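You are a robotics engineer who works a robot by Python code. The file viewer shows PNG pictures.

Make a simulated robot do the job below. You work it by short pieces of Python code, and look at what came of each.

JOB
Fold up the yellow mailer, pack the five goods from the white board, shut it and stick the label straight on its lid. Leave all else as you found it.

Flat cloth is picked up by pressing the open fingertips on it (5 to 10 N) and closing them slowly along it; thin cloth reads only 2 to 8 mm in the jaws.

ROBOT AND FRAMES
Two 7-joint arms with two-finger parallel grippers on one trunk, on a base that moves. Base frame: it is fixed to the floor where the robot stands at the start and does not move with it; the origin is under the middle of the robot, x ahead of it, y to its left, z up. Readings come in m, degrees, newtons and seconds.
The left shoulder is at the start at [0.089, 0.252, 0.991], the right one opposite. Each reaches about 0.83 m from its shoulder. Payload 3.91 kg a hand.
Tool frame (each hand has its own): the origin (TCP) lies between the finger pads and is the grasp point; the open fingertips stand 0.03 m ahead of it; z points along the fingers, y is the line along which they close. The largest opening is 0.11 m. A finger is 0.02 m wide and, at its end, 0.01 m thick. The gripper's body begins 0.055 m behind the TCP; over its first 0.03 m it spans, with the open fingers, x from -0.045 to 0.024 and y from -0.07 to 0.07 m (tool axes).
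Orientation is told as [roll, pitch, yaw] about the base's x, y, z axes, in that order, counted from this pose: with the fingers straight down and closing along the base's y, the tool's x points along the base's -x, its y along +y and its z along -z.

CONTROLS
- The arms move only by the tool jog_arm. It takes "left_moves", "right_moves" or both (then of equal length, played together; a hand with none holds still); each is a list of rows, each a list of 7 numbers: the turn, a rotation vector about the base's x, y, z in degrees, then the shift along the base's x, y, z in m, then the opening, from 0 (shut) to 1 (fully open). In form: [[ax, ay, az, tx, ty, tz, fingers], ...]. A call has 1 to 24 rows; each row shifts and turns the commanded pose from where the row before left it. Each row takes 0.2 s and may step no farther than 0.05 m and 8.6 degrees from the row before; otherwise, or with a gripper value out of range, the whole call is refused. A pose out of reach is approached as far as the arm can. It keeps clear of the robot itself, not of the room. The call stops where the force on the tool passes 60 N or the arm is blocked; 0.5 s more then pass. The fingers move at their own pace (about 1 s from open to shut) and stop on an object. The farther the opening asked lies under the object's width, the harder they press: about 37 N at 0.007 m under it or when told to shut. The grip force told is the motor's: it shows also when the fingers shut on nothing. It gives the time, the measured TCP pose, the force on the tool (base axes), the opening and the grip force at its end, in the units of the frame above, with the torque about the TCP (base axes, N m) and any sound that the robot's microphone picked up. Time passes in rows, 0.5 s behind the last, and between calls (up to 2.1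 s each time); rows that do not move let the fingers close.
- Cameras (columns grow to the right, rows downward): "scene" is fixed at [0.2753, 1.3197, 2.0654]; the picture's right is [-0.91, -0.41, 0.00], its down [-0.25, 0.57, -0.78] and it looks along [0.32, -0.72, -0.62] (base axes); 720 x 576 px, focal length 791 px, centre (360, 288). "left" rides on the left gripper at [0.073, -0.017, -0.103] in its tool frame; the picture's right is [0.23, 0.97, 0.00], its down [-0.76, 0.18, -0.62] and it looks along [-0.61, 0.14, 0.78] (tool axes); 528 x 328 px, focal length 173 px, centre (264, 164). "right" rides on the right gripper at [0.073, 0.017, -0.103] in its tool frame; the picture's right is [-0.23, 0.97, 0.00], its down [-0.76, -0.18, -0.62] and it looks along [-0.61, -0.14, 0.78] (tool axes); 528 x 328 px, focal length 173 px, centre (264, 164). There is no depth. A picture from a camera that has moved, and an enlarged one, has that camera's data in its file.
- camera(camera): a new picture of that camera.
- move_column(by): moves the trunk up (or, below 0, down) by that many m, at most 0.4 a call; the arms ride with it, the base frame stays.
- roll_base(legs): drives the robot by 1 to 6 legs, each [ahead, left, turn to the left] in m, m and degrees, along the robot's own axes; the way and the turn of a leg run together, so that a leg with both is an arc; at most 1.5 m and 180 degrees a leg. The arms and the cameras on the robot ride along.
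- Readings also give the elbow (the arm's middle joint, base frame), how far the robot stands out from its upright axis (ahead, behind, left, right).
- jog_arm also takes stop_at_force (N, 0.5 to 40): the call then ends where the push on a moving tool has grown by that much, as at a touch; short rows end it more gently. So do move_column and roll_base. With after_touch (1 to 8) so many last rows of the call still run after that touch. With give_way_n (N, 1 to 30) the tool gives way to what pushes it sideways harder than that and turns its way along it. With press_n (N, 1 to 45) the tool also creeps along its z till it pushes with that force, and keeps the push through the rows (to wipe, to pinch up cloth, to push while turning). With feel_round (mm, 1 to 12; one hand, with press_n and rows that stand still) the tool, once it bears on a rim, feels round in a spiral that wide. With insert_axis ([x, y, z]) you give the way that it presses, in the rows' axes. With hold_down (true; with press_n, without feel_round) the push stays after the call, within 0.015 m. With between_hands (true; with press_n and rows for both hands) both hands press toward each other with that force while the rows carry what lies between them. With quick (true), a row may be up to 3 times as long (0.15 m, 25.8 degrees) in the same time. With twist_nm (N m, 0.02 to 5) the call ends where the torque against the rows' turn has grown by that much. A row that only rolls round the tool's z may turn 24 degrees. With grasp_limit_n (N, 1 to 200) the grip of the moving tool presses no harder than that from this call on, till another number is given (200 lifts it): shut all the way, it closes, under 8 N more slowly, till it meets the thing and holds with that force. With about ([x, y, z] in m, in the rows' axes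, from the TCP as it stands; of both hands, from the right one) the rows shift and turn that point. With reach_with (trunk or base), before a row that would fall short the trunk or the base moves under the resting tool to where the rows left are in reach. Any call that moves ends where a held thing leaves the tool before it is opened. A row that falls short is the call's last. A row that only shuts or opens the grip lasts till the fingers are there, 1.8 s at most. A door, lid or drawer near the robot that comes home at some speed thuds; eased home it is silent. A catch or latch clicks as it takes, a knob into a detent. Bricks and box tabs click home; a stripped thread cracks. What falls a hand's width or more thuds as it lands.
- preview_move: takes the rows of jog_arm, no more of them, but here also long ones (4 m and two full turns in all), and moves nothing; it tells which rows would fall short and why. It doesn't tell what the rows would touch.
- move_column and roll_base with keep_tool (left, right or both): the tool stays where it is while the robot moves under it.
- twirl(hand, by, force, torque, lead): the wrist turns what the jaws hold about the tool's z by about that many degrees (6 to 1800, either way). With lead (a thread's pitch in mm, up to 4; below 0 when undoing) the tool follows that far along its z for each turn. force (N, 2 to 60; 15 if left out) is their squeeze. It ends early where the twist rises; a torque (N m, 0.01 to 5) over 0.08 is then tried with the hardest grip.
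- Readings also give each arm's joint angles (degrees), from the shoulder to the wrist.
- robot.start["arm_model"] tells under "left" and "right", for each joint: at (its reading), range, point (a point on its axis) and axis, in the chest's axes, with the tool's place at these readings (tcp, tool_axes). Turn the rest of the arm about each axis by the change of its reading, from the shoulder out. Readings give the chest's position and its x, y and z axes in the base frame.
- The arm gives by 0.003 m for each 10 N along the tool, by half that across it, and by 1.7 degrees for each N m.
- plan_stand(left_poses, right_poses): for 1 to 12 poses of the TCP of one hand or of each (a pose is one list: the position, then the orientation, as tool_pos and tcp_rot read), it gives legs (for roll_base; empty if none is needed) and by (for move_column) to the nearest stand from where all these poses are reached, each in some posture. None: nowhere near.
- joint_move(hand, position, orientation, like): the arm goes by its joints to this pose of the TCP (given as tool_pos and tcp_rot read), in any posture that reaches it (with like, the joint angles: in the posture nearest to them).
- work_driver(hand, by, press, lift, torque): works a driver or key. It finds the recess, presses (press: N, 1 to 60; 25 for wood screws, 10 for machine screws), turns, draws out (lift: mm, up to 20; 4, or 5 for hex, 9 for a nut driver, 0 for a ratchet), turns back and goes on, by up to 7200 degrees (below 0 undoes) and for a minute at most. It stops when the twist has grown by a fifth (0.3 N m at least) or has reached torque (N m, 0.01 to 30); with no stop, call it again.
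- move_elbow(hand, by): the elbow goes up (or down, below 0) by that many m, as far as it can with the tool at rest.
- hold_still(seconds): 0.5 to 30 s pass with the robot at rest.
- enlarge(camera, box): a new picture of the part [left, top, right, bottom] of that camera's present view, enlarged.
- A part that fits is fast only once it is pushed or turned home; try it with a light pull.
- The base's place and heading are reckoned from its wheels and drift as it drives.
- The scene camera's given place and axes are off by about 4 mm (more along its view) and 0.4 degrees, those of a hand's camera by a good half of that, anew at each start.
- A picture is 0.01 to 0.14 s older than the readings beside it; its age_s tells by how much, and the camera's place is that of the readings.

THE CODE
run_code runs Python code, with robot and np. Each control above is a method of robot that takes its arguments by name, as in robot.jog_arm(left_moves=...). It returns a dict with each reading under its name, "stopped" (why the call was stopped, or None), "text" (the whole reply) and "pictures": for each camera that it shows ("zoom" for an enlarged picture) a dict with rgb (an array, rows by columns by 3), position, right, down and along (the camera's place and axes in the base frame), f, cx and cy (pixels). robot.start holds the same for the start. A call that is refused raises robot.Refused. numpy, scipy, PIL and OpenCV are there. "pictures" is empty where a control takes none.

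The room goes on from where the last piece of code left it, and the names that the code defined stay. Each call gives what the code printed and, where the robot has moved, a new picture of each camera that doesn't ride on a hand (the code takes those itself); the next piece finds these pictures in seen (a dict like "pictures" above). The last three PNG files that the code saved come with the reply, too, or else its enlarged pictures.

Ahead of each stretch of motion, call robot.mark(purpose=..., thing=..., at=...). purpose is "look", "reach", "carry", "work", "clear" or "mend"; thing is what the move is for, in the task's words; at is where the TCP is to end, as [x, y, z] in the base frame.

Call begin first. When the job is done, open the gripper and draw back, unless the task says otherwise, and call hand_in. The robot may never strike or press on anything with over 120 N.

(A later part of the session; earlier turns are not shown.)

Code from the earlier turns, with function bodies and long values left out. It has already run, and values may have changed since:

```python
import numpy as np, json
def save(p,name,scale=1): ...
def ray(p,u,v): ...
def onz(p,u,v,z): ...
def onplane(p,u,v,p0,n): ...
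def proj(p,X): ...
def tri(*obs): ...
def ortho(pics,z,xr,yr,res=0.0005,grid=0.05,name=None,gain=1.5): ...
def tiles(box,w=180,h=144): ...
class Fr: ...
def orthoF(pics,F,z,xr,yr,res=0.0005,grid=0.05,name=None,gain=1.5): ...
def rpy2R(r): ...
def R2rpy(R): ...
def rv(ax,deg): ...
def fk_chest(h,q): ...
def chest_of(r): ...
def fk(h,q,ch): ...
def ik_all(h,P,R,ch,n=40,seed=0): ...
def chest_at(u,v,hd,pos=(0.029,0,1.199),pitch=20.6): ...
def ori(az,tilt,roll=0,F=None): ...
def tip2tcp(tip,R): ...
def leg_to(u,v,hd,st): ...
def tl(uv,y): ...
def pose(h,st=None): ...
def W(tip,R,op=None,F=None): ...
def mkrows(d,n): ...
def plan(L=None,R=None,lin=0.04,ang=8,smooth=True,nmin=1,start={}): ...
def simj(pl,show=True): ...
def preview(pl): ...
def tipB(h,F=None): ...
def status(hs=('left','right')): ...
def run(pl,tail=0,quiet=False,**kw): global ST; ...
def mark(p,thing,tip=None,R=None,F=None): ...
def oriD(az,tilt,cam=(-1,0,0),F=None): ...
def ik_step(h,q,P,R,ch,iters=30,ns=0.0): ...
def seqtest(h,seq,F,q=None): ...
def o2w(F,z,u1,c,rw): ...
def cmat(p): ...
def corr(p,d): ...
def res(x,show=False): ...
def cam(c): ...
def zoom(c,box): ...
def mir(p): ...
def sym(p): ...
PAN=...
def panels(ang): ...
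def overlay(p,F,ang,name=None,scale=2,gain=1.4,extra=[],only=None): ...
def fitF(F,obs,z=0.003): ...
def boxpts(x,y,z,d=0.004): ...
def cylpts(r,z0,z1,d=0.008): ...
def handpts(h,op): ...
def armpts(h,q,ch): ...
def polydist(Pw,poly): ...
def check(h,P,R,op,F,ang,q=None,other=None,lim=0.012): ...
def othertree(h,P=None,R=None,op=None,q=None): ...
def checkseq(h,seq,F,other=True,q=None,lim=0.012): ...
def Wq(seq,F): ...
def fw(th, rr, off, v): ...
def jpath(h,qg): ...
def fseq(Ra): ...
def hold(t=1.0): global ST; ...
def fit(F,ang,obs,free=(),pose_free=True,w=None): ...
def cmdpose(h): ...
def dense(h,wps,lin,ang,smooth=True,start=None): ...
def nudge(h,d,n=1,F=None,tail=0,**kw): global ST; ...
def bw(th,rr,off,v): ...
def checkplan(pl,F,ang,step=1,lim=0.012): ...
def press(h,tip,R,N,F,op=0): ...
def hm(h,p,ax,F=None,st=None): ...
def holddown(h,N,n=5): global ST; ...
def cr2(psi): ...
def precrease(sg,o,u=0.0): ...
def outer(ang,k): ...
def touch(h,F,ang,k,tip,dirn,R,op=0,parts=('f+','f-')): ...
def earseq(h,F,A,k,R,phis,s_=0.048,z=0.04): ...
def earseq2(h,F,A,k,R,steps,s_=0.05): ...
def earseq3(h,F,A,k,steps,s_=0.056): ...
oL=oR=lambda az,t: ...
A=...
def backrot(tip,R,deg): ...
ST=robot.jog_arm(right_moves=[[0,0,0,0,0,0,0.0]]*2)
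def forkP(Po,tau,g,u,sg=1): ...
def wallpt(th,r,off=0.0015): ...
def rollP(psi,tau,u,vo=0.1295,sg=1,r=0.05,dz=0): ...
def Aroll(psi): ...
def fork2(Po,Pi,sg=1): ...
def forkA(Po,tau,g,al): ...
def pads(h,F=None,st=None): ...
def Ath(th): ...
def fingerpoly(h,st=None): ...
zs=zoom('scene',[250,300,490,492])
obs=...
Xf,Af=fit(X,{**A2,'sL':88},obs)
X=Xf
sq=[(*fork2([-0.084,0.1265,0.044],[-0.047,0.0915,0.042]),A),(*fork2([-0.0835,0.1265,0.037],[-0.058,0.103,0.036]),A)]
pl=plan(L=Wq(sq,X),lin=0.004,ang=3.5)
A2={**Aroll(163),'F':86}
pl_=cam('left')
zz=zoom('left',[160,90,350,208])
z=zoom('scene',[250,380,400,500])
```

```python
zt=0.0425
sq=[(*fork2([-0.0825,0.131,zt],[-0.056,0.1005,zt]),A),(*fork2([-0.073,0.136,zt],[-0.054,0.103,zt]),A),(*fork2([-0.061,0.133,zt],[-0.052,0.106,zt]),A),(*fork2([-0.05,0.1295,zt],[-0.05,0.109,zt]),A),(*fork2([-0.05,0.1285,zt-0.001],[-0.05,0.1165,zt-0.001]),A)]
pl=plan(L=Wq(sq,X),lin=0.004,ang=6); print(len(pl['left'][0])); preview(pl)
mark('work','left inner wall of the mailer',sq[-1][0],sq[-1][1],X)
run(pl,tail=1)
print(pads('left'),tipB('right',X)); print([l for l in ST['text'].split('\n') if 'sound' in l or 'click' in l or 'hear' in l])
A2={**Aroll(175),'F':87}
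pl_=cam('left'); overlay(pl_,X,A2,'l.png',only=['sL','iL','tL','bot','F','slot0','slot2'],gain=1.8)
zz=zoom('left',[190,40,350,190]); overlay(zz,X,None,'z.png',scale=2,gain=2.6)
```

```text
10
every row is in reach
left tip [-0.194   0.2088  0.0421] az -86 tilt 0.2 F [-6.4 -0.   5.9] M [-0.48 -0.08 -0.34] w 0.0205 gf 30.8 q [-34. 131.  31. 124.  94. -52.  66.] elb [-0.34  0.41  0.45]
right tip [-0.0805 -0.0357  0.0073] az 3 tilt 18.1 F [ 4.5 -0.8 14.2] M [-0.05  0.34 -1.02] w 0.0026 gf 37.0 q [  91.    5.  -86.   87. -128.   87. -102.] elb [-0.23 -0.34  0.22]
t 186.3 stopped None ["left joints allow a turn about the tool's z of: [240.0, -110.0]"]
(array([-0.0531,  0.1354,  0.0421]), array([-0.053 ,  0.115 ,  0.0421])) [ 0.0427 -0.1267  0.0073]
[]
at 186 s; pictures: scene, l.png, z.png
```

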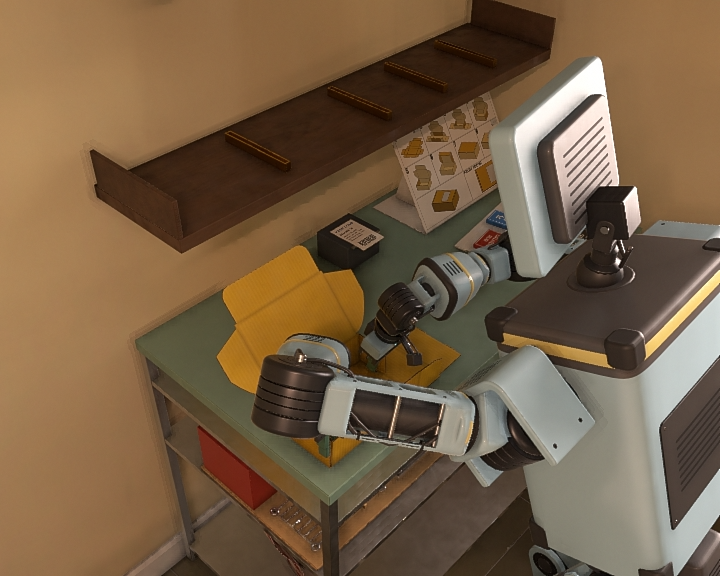

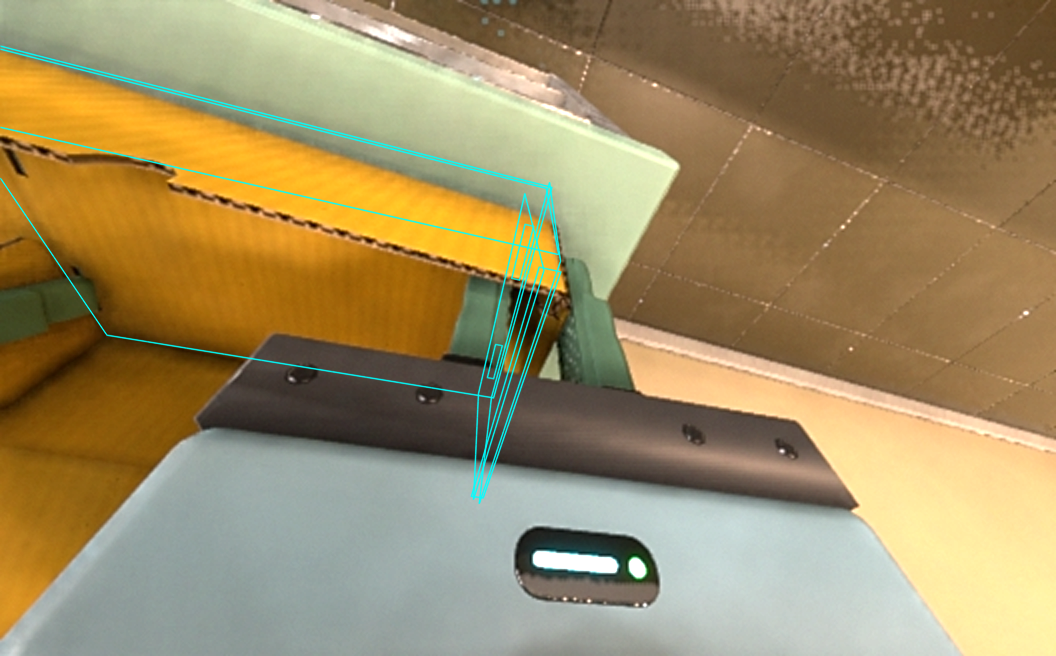

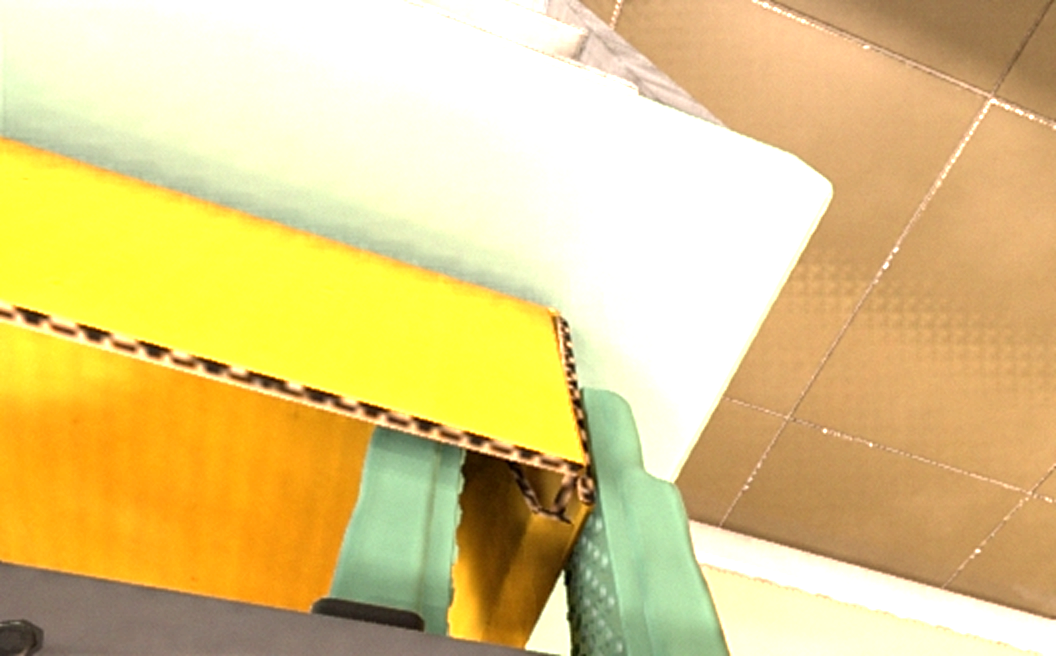

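```python
zs=zoom('scene',[210,240,490,492]); overlay(zs,X,A2,'z2.png',scale=1.5,gain=1.5,only=['sL','F','sR','iR','bot','Bk','lid','dL'])
zc=zoom('left',[245,125,305,185]); overlay(zc,X,None,'z.png',scale=2.2,gain=2.0)
pr=cam('right'); overlay(pr,X,A2,'r.png',gain=1.8,only=['bot','Bk','sR','iR','slot1','slot3'])
print(ST['text'])
```

```text
t: 186.3
left_tool_pos: [0.7178, 0.4555, 0.9311]
left_tcp_rot: [-0.2, 0.0, -15.2]
left_contact_force: [-6.0, 2.1, 5.9]
left_moment: [-0.48, 0.09, -0.34]
left_gripper_width: 0.0205
left_finger_force: 30.8
left_joint angles: [-33.8, 130.7, 30.6, 123.6, 94.1, -52.4, 65.6]
left_elbow: [0.6494, 0.6928, 1.3043]
right_tool_pos: [0.7337, 0.1897, 0.8948]
right_tcp_rot: [0.0, -18.1, -16.7]
right_contact_force: [4.0, -2.3, 14.2]
right_still pressing with: 14
right_moment: [0.07, 0.34, -1.02]
right_gripper_width: 0.0026
right_finger_force: 37.0
right_joint angles: [90.6, 5.3, -86.1, 86.6, -127.6, 86.8, -102.5]
right_elbow: [0.5036, -0.0458, 1.0806]
left joints allow a turn about the tool's z of: [240.0, -110.0]
trunk travel left (down, up): [-0.452, 0.063]
robot x, y, heading: [0.2492, 0.3116, -20.0]
stands out: [0.523, 0.28, 0.574, 0.32]
chest position: [0.2739, 0.3051, 1.2001]
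chest axes: [[0.8803, -0.3203, -0.3499], [0.342, 0.9397, 0.0003], [0.3287, -0.1199, 0.9368]]
at 186 s; pictures: z2.png, z.png, r.png
```

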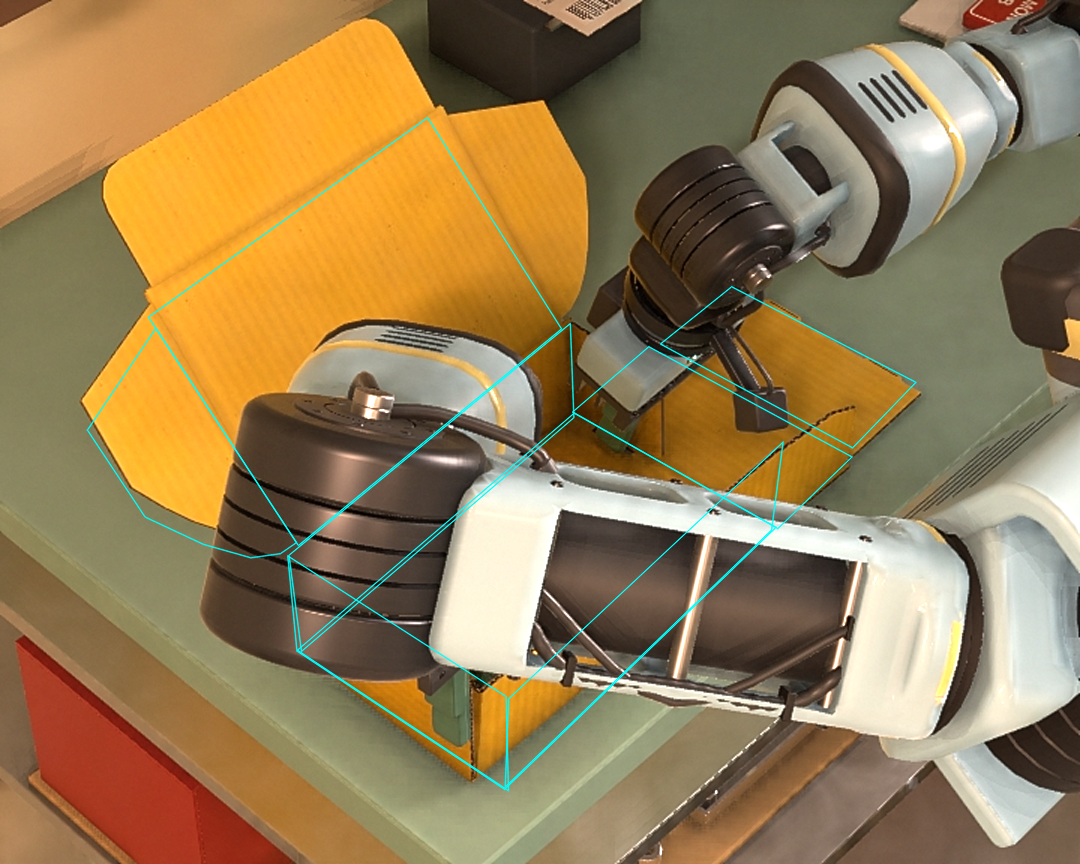

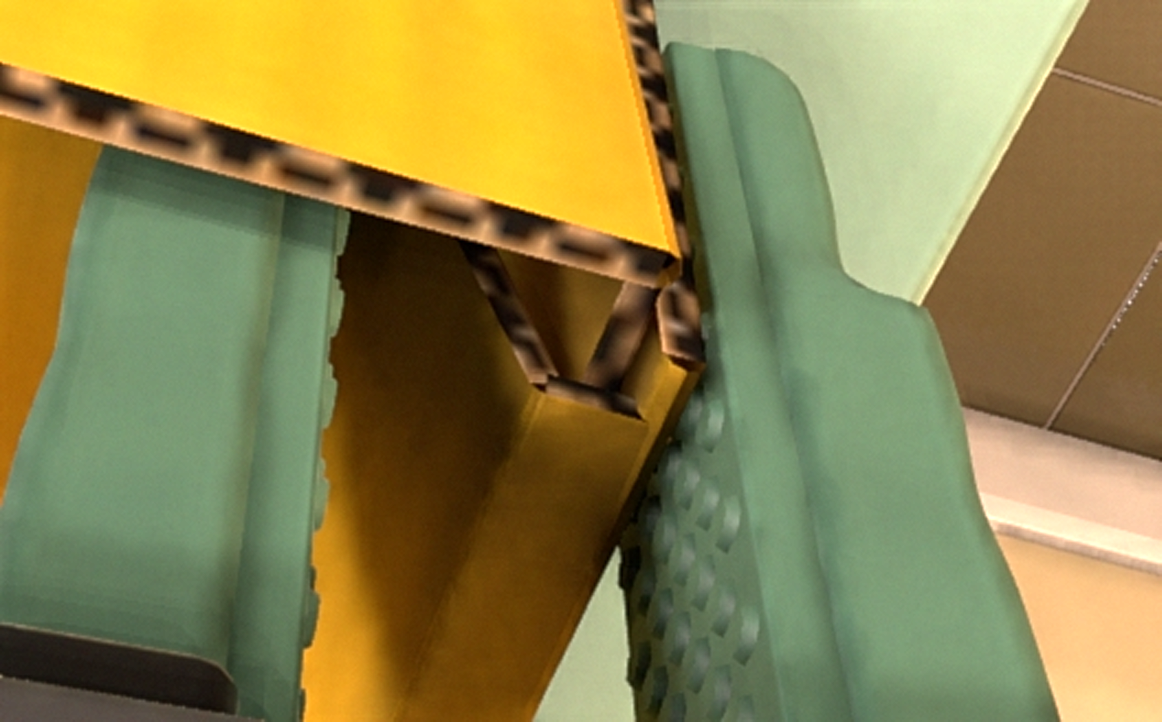

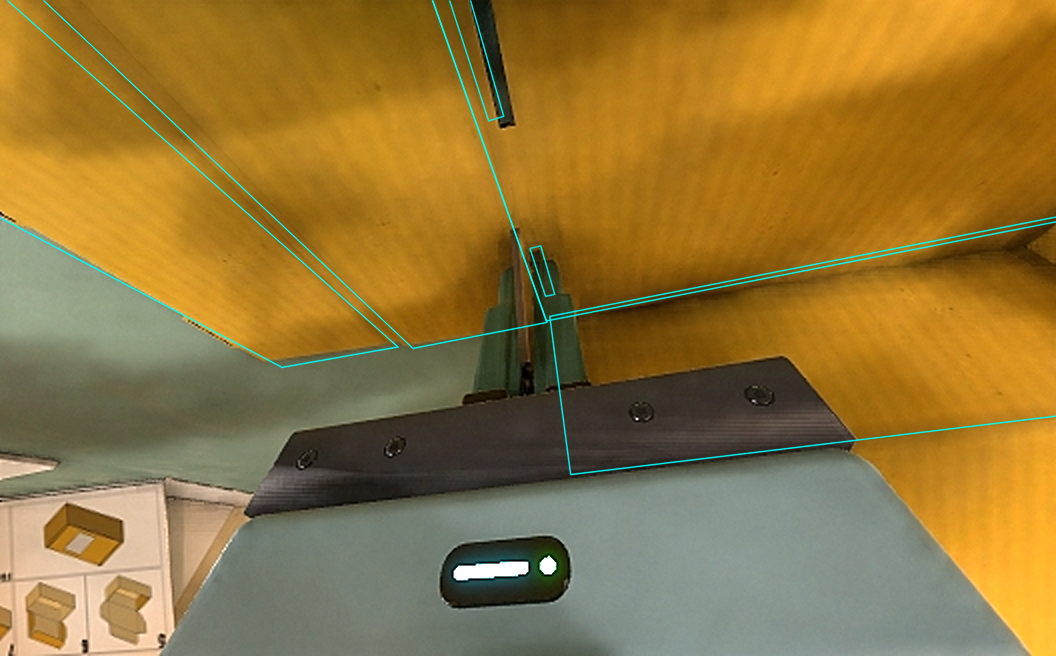

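```python
obs=[('sL',0,zs,(474/1.5,777/1.5)),('iR',(-0.0748,-0.292),zs,(920/1.5,391/1.5)),('lid',1,zs,(147/1.5,292/1.5)),('lid',2,zs,(438/1.5,106/1.5)),('dL',5,zs,(81/1.5,402/1.5)),('sR',(-0.0815,-0.209),zs,(850/1.5,467/1.5))]
Xf,Af=fit(X,{**Aroll(166),'F':87},obs,free=['lid'])
overlay(zs,Xf,Af,'z2.png',scale=1.5,gain=1.5,only=['sL','F','sR','iR','bot','Bk','lid','dL'])
overlay(pl_,Xf,Af,'l.png',only=['sL','iL','tL','bot','F','slot0','slot2'],gain=1.8)
overlay(pr,Xf,Af,'r.png',gain=1.8,only=['bot','Bk','sR','iR','slot1','slot3','iL'])
print(pads('left',Xf),pads('right',Xf))
```

```text
pose [-0.1215  0.0891  0.5112] {'F': 87, 'Bk': 88, 'lid': -38.5, 'dL': 0.5, 'eBL': 90, 'eBR': 90, 'tL': 90, 'iL': 76, 'eFL': 90, 'eFR': -4, 'sL': 90} res mm [ 1.3  1.5  0.3  0.7 -0.7 -0.1  1.7 -0.4 -2.2 -0.4 -0.5 -2. ]
(array([-0.0721,  0.1306,  0.0421]), array([-0.0707,  0.1101,  0.0421])) (array([ 0.0399, -0.1238,  0.0073]), array([ 0.04  , -0.1264,  0.0073]))
at 186 s; pictures: z2.png, l.png, r.png
```

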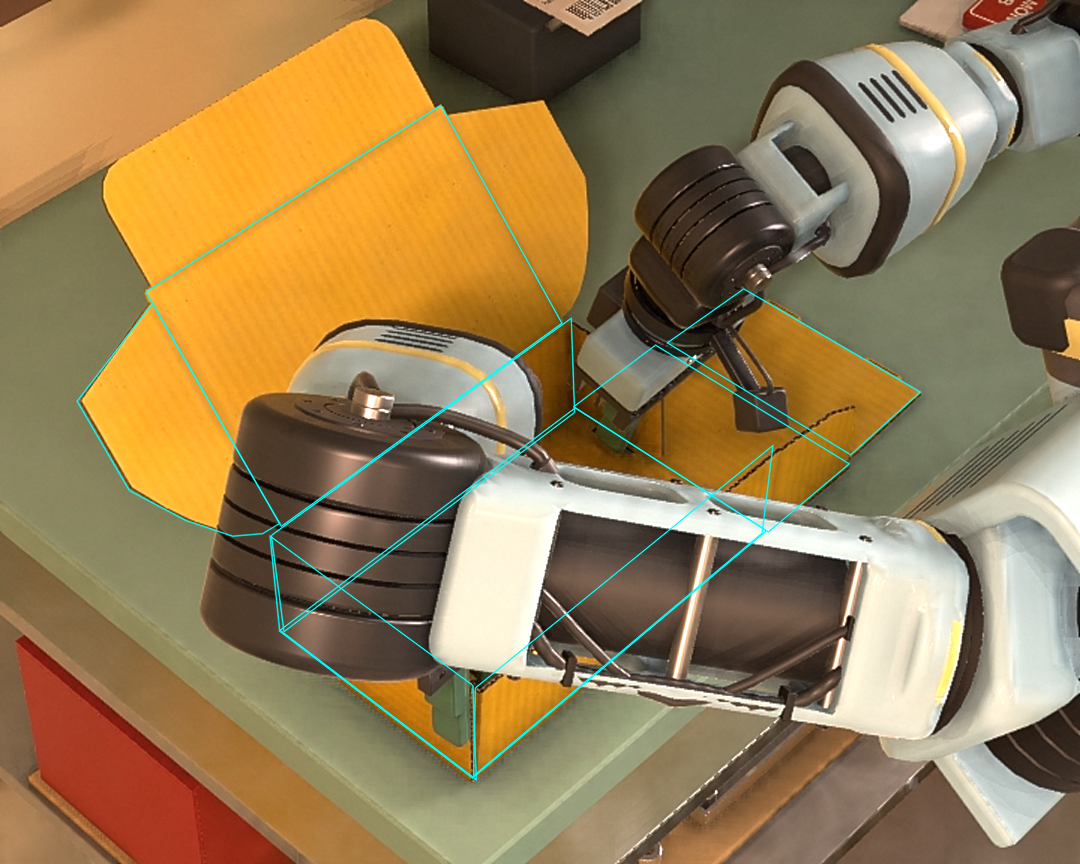

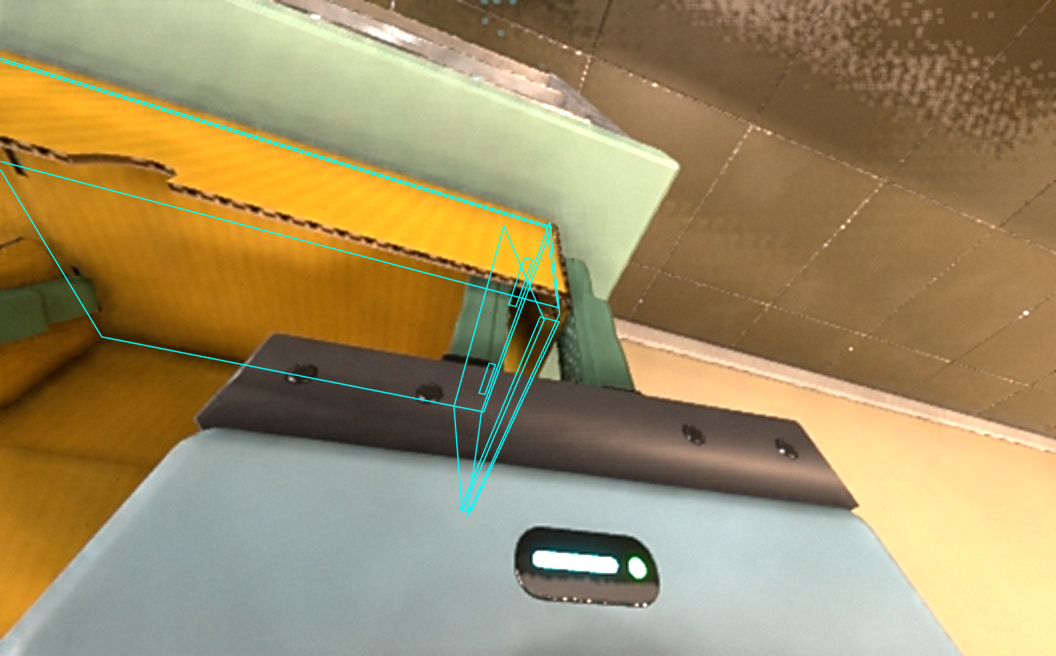

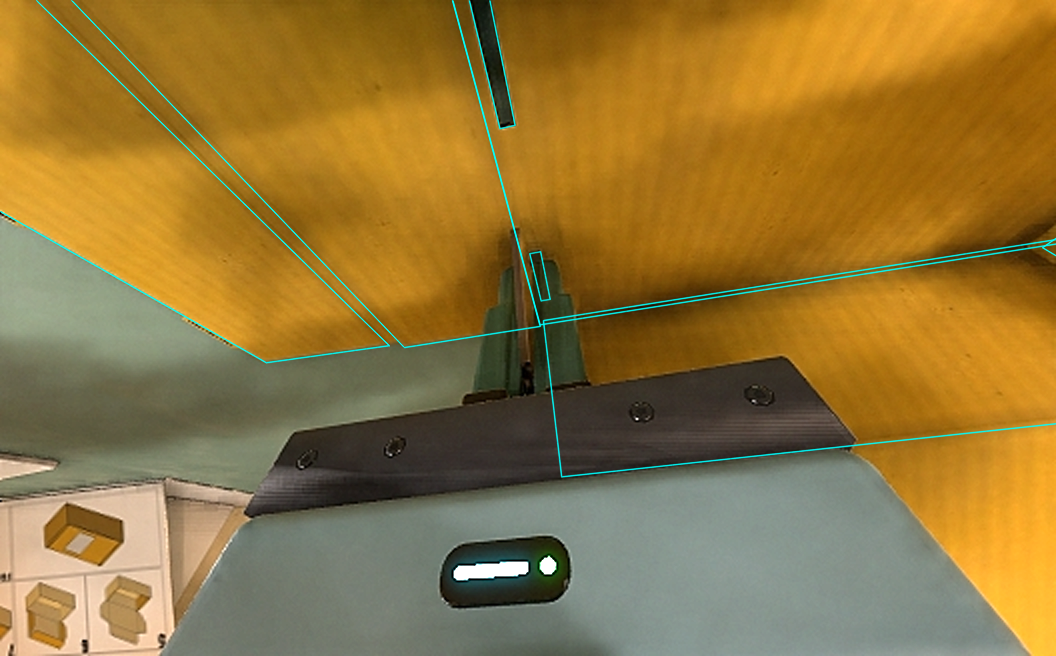

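```python
X=Xf; A.update(lid=-38.5,F=85,sL=90,tL=90,iL=76)
def snd(st=None): return [l for l in (st or ST)['text'].split('\n') if any(k in l.lower() for k in('sound','click','hear','thud','micro'))]
sq=[(*fork2([-0.0705,0.1365,0.0435],[-0.0705,0.1105,0.0435]),A),(*fork2([-0.0705,0.147,0.048],[-0.0705,0.121,0.048]),A)]
pl=plan(L=Wq(sq,X),lin=0.003,ang=2); print(len(pl['left'][0]))
mark('work','left inner wall of the mailer',sq[-1][0],sq[-1][1],X)
run(pl,tail=1)
print(pads('left'),tipB('right',X),snd())
A2={**A,'tL':80,'iL':98}
pl_=cam('left'); overlay(pl_,X,A2,'l.png',only=['sL','iL','tL','bot','F','slot0','slot2'],gain=1.8)
zc=zoom('left',[225,115,305,195]); overlay(zc,X,None,'z.png',scale=2.2,gain=2.2)
pr=cam('right'); overlay(pr,X,A2,'r.png',gain=1.8,only=['bot','Bk','sR','iR','slot1','slot3','iL'])
```

```text
6
left tip [-0.1921  0.2181  0.0477] az 46 tilt 0.3 F [ 1.5 -9.3 -2.1] M [-0.24 -0.07  0.  ] w 0.0272 gf 4.5 q [-32. 130.  30. 123.  95. -54.  60.] elb [-0.34  0.41  0.45]
right tip [-0.0848 -0.0308  0.0063] az 6 tilt 18.0 F [-0.5  5.2 14.1] M [ 0.06  0.33 -0.18] w 0.0022 gf 36.8 q [  91.    5.  -86.   87. -127.   86. -104.] elb [-0.23 -0.34  0.22]
t 188.0 stopped None ["left joints allow a turn about the tool's z of: [230.0, -110.0]"]
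(array([-0.0695,  0.1433,  0.0477]), array([-0.0693,  0.1161,  0.0477])) [ 0.0356 -0.1202  0.0063] []
at 188 s; pictures: scene, l.png, z.png, r.png
```

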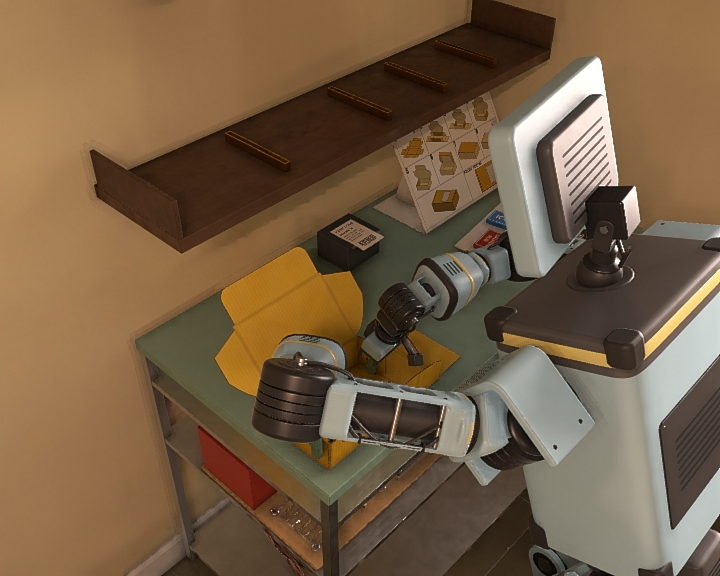

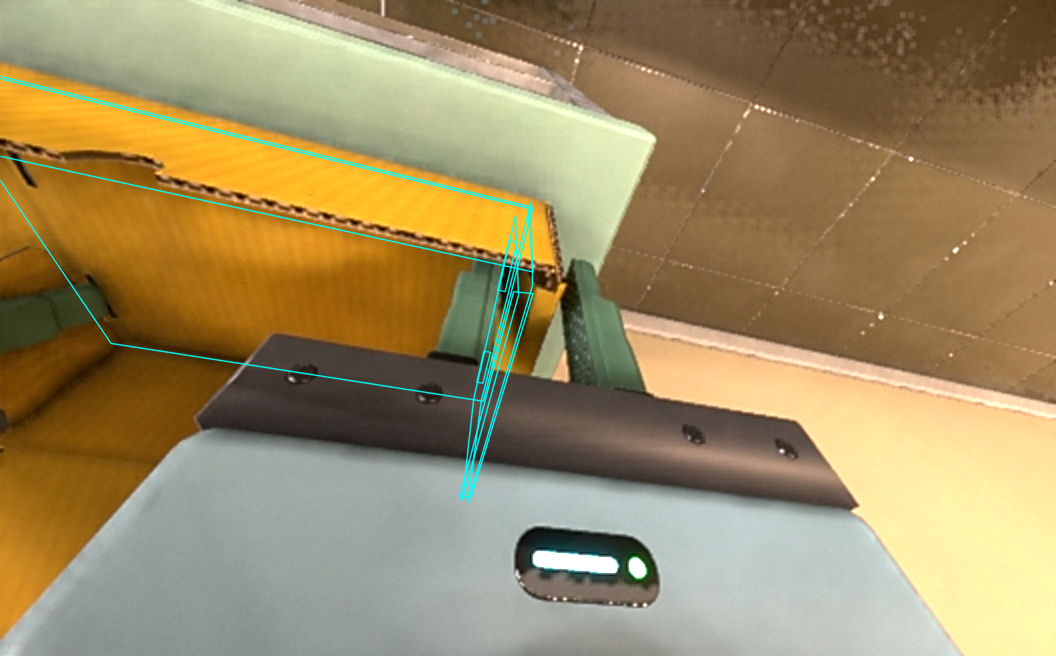

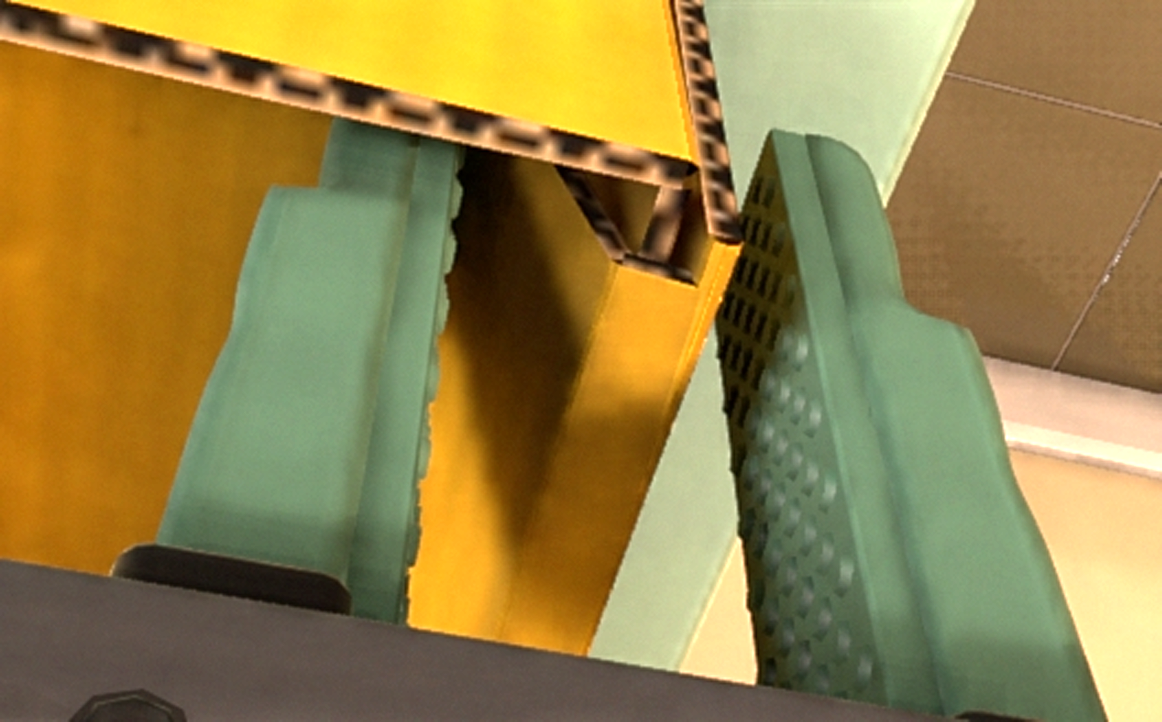

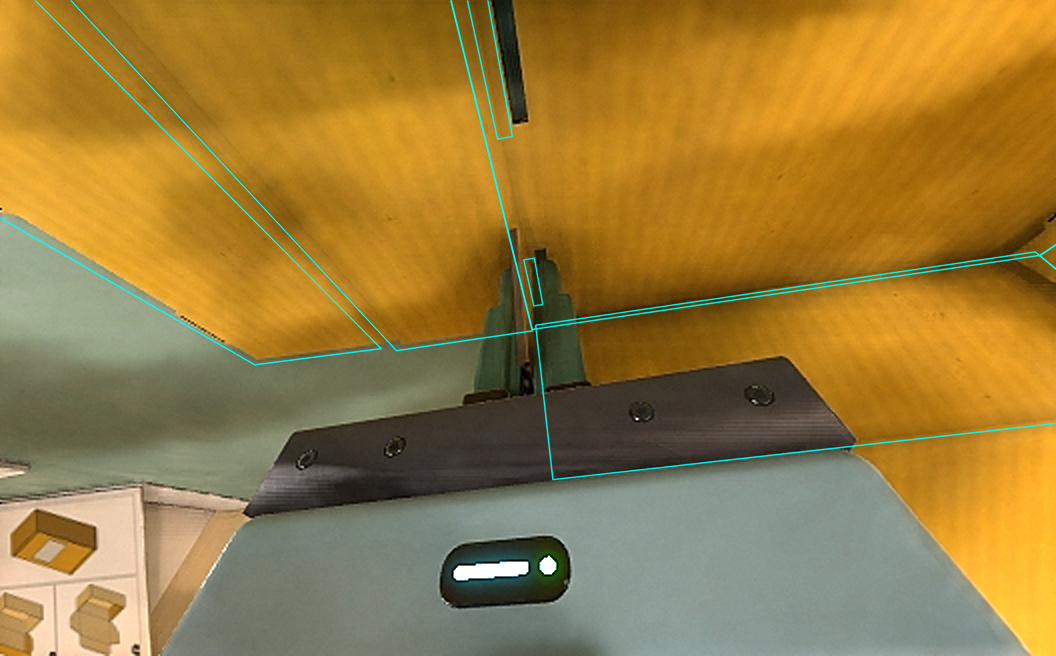

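```python
zr=zoom('right',[458,80,528,160]); 
zs=zoom('scene',[210,240,490,492])
obs=None
Xs=Fr(X.w([-0.003,0.006,0]),X.deg-0.3)
overlay(zr,Xs,None,'r.png',scale=2.5,gain=3.0)
overlay(zr,Xs,{**A,'tL':90,'iL':76},'z.png',scale=2.5,gain=3.0,only=['bot','Bk','iL'])
overlay(zs,Xs,{**A,'tL':90,'iL':76},'z2.png',scale=1.5,gain=1.5,only=['sL','F','sR','iR','bot','Bk','lid','dL'])
```

```text
at 188 s; pictures: r.png, z.png, z2.png
```

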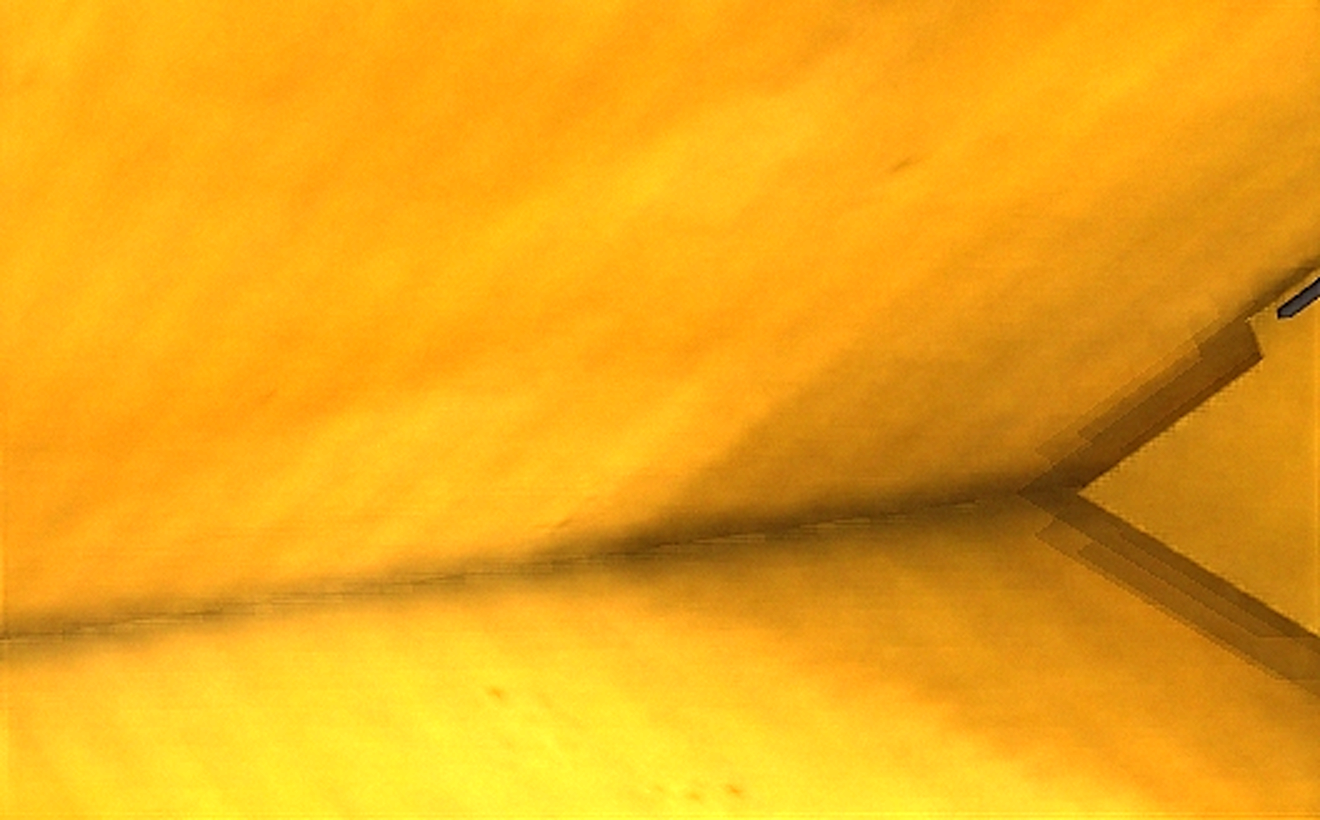

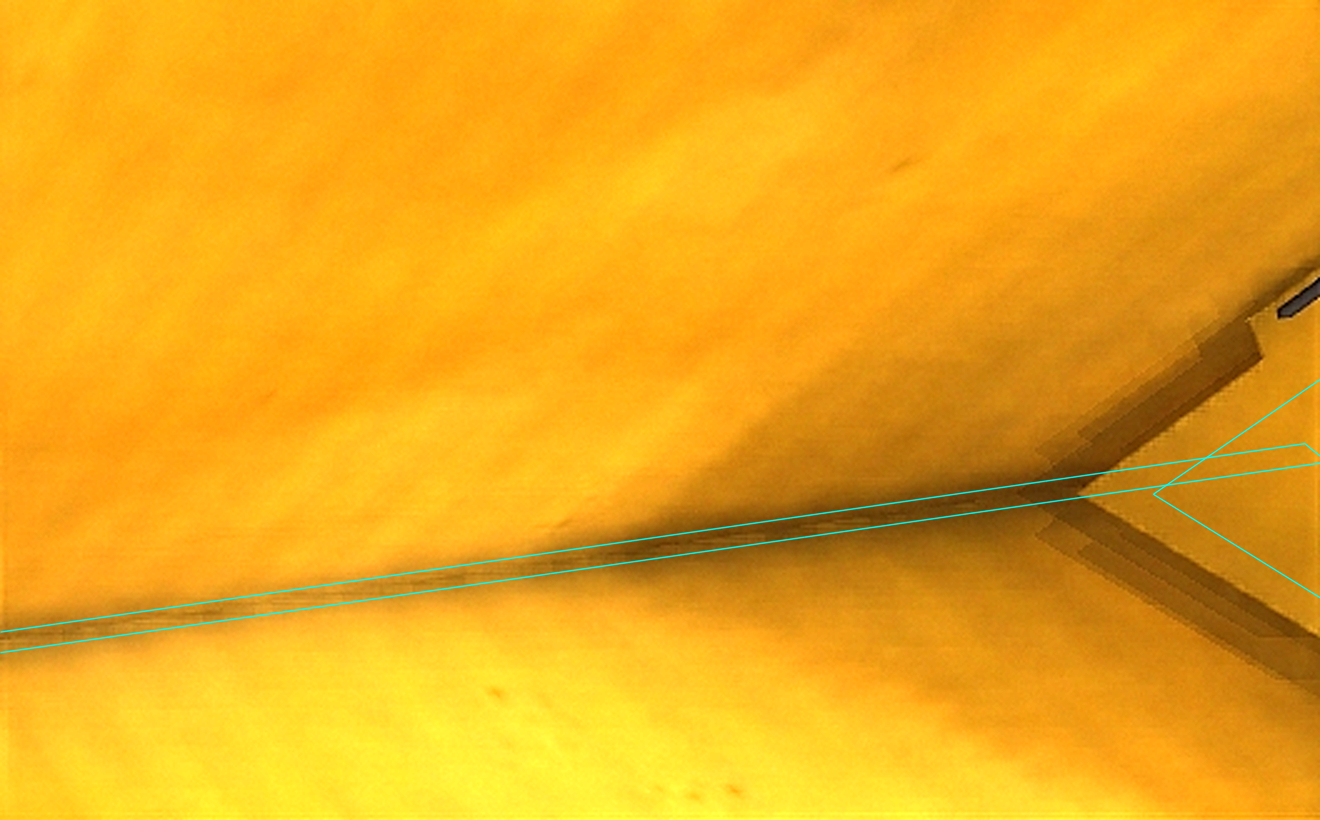

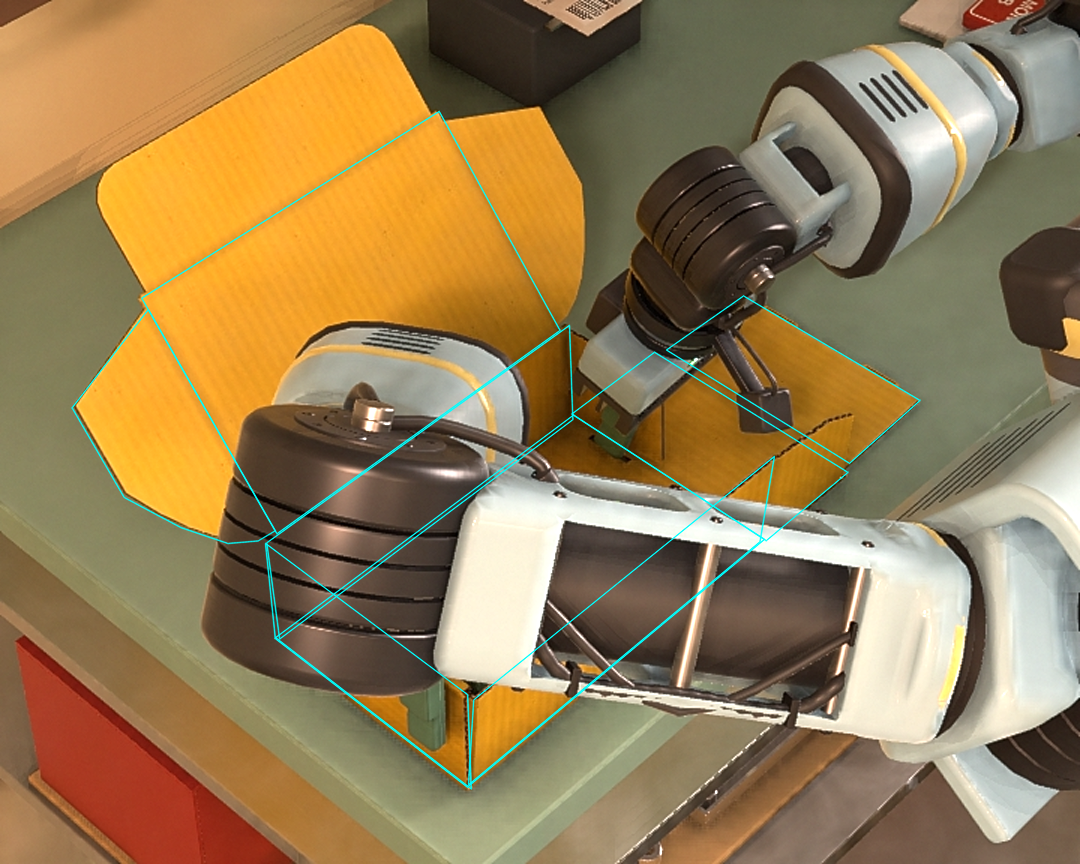

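```python
X=Fr(X.w([-0.002,0.004,0]),X.deg-0.2)
print(pads('left'))
u=-0.067
Pi=np.array([u,0.1105,0.047]); t=np.radians(17); e=np.array([0,np.cos(t),np.sin(t)])
Po=Pi+0.027*e
sq=[(*fork2(Po,Pi),A),(*fork2(Po+0.0015*e,Po-0.0095*e),A)]
pl=plan(L=Wq(sq,X),lin=0.002,ang=4.5); print(len(pl['left'][0]),[round(r[6]*0.11,4) for r in pl['left'][0]]); preview(pl); checkplan(pl,X,None,step=2)
mark('work','left inner wall of the mailer',sq[-1][0],sq[-1][1],X)
run(pl,tail=2)
print(pads('left'),tipB('right',X),snd())
A2={**A,'tL':65,'iL':113}
pl_=cam('left'); overlay(pl_,X,A2,'l.png',only=['sL','iL','tL','bot','F','slot0','slot2'],gain=1.8)
zc=zoom('left',[225,115,305,195]); overlay(zc,X,None,'z.png',scale=2.2,gain=2.2)
zr=zoom('right',[458,80,528,160]); overlay(zr,X,A2,'r.png',scale=2,gain=3.0,only=['bot','Bk','iL'])
```

```text
(array([-0.068 ,  0.139 ,  0.0477]), array([-0.0677,  0.1118,  0.0477]))
11 [0.0262, 0.0263, 0.0265, 0.0266, 0.0268, 0.027, 0.0243, 0.021, 0.0177, 0.0143, 0.011]
every row is in reach
left tip [-0.1888  0.2243  0.056 ] az 90 tilt 16.3 F [ 2.2 -6.8  1.8] M [-0.8  -0.06 -0.08] w 0.0155 gf 23.5 q [-40. 135.  40. 123.  87. -72.  71.] elb [-0.31  0.39  0.43]
right tip [-0.0846 -0.0313  0.0061] az 6 tilt 18.2 F [-0.2  3.9 14.4] M [-0.02  0.13 -0.19] w 0.0022 gf 36.4 q [  90.    5.  -86.   87. -128.   86. -104.] elb [-0.23 -0.34  0.22]
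t 191.2 stopped None ["left joints allow a turn about the tool's z of: [240.0, -100.0]"]
(array([-0.0646,  0.1391,  0.0582]), array([-0.0646,  0.1242,  0.0538])) [ 0.0383 -0.1246  0.0061] []
at 191 s; pictures: scene, l.png, z.png, r.png
```

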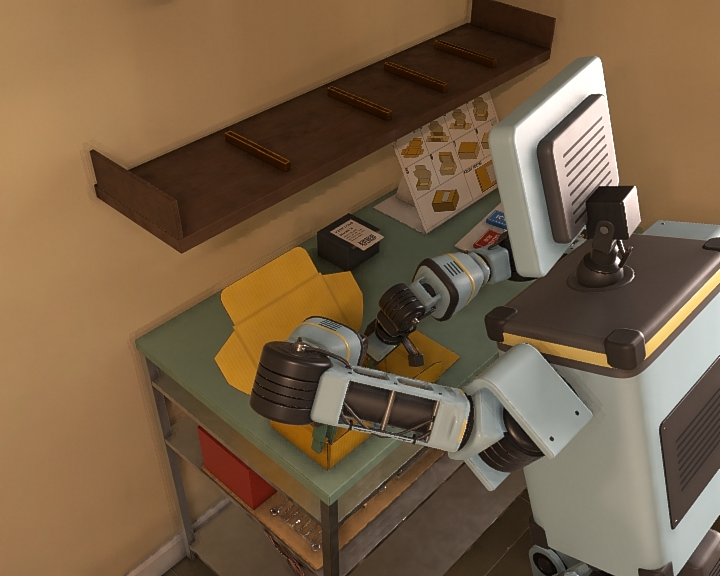

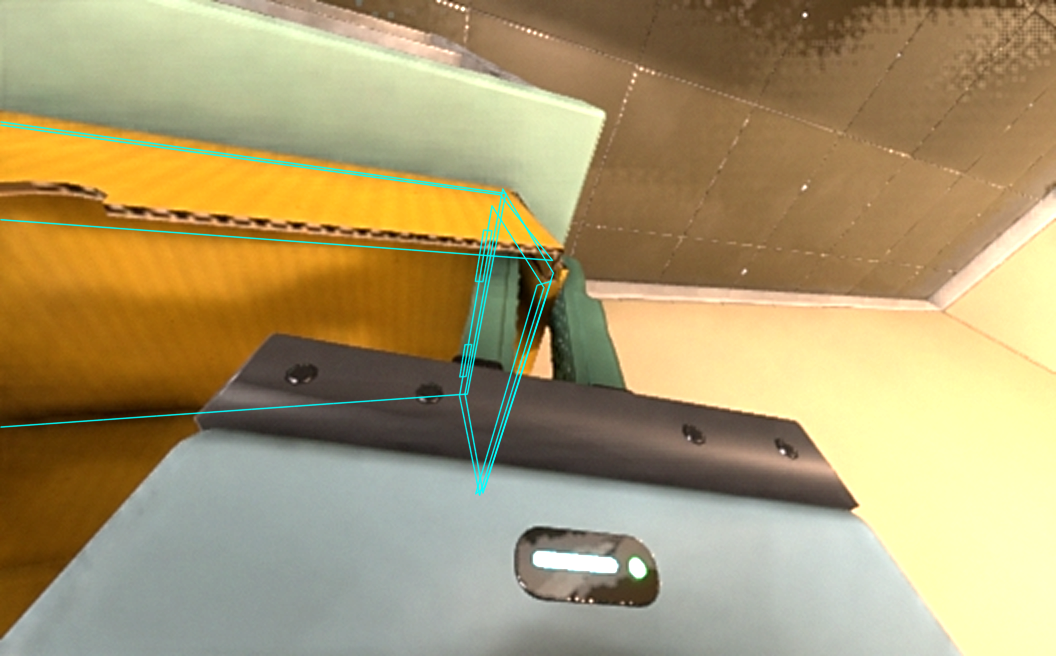

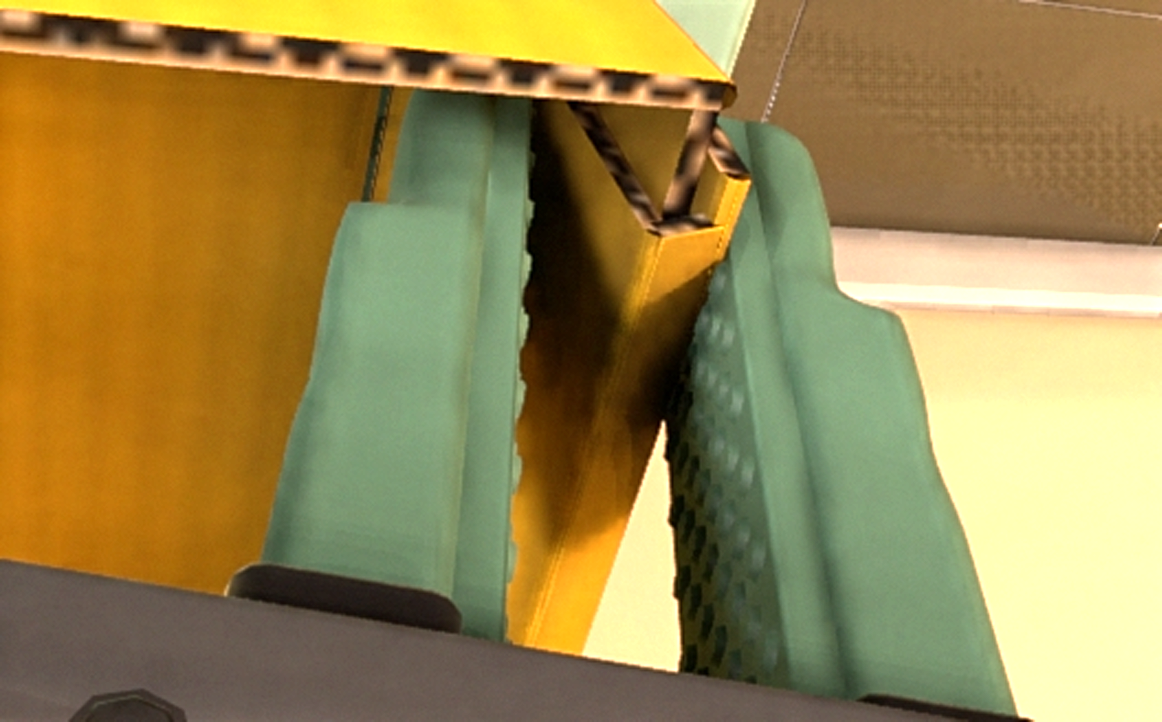

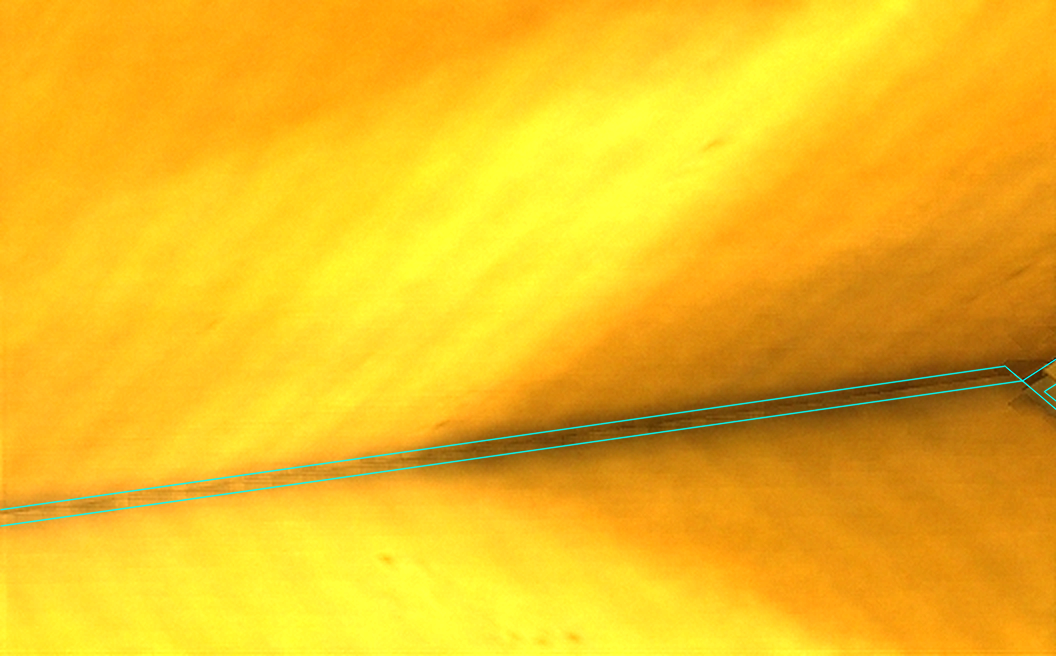

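```python
u=-0.0655
def flatP(u,v,z,tau,op=0): return ([u,v,z],oriD(-90,tau,(-1,0,0),X),op)
sq=[(*flatP(u,0.1305,0.047,-13),A),(*flatP(u,0.1275,0.028,-3),A)]
pl=plan(L=Wq(sq,X),lin=0.005,ang=3)
for r in pl['left'][0]: r[6]=0.0
print(len(pl['left'][0]))
mark('work','tabs of the left wall into their slots',sq[-1][0],sq[-1][1],X)
run(pl,tail=1,grasp_limit_n=8)
print(pads('left'),tipB('right',X),snd())
A2={**A,'tL':90,'iL':90}
pl_=cam('left'); overlay(pl_,X,A2,'l.png',only=['sL','iL','tL','bot','F','slot0','slot2'],gain=1.8)
zc=zoom('left',[225,125,305,205]); overlay(zc,X,None,'z.png',scale=2.2,gain=2.2)
zr=zoom('right',[458,80,528,160]); overlay(zr,X,A2,'r.png',scale=2,gain=3.0,only=['bot','Bk','iL'])
```

```text
6
left tip [-0.1904  0.2218  0.029 ] az 95 tilt 3.5 F [-1.1 -0.6  4. ] M [-0.23  0.04 -0.08] w 0.012 gf 5.8 q [-43. 126.  40. 122.  88. -62.  63.] elb [-0.34  0.43  0.41]
right tip [-0.0846 -0.0314  0.0061] az 6 tilt 18.4 F [-0.9  3.4 13.7] M [ 0.    0.17 -0.15] w 0.0022 gf 36.8 q [  90.    6.  -86.   87. -128.   86. -104.] elb [-0.23 -0.34  0.22]
t 193.2 stopped None ["left joints allow a turn about the tool's z of: [230.0, -100.0]", 'heard: click, click']
(array([-0.0662,  0.1351,  0.0293]), array([-0.0661,  0.1231,  0.0286])) [ 0.0383 -0.1247  0.0061] ['heard: click, click']
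at 193 s; pictures: scene, l.png, z.png, r.png
```

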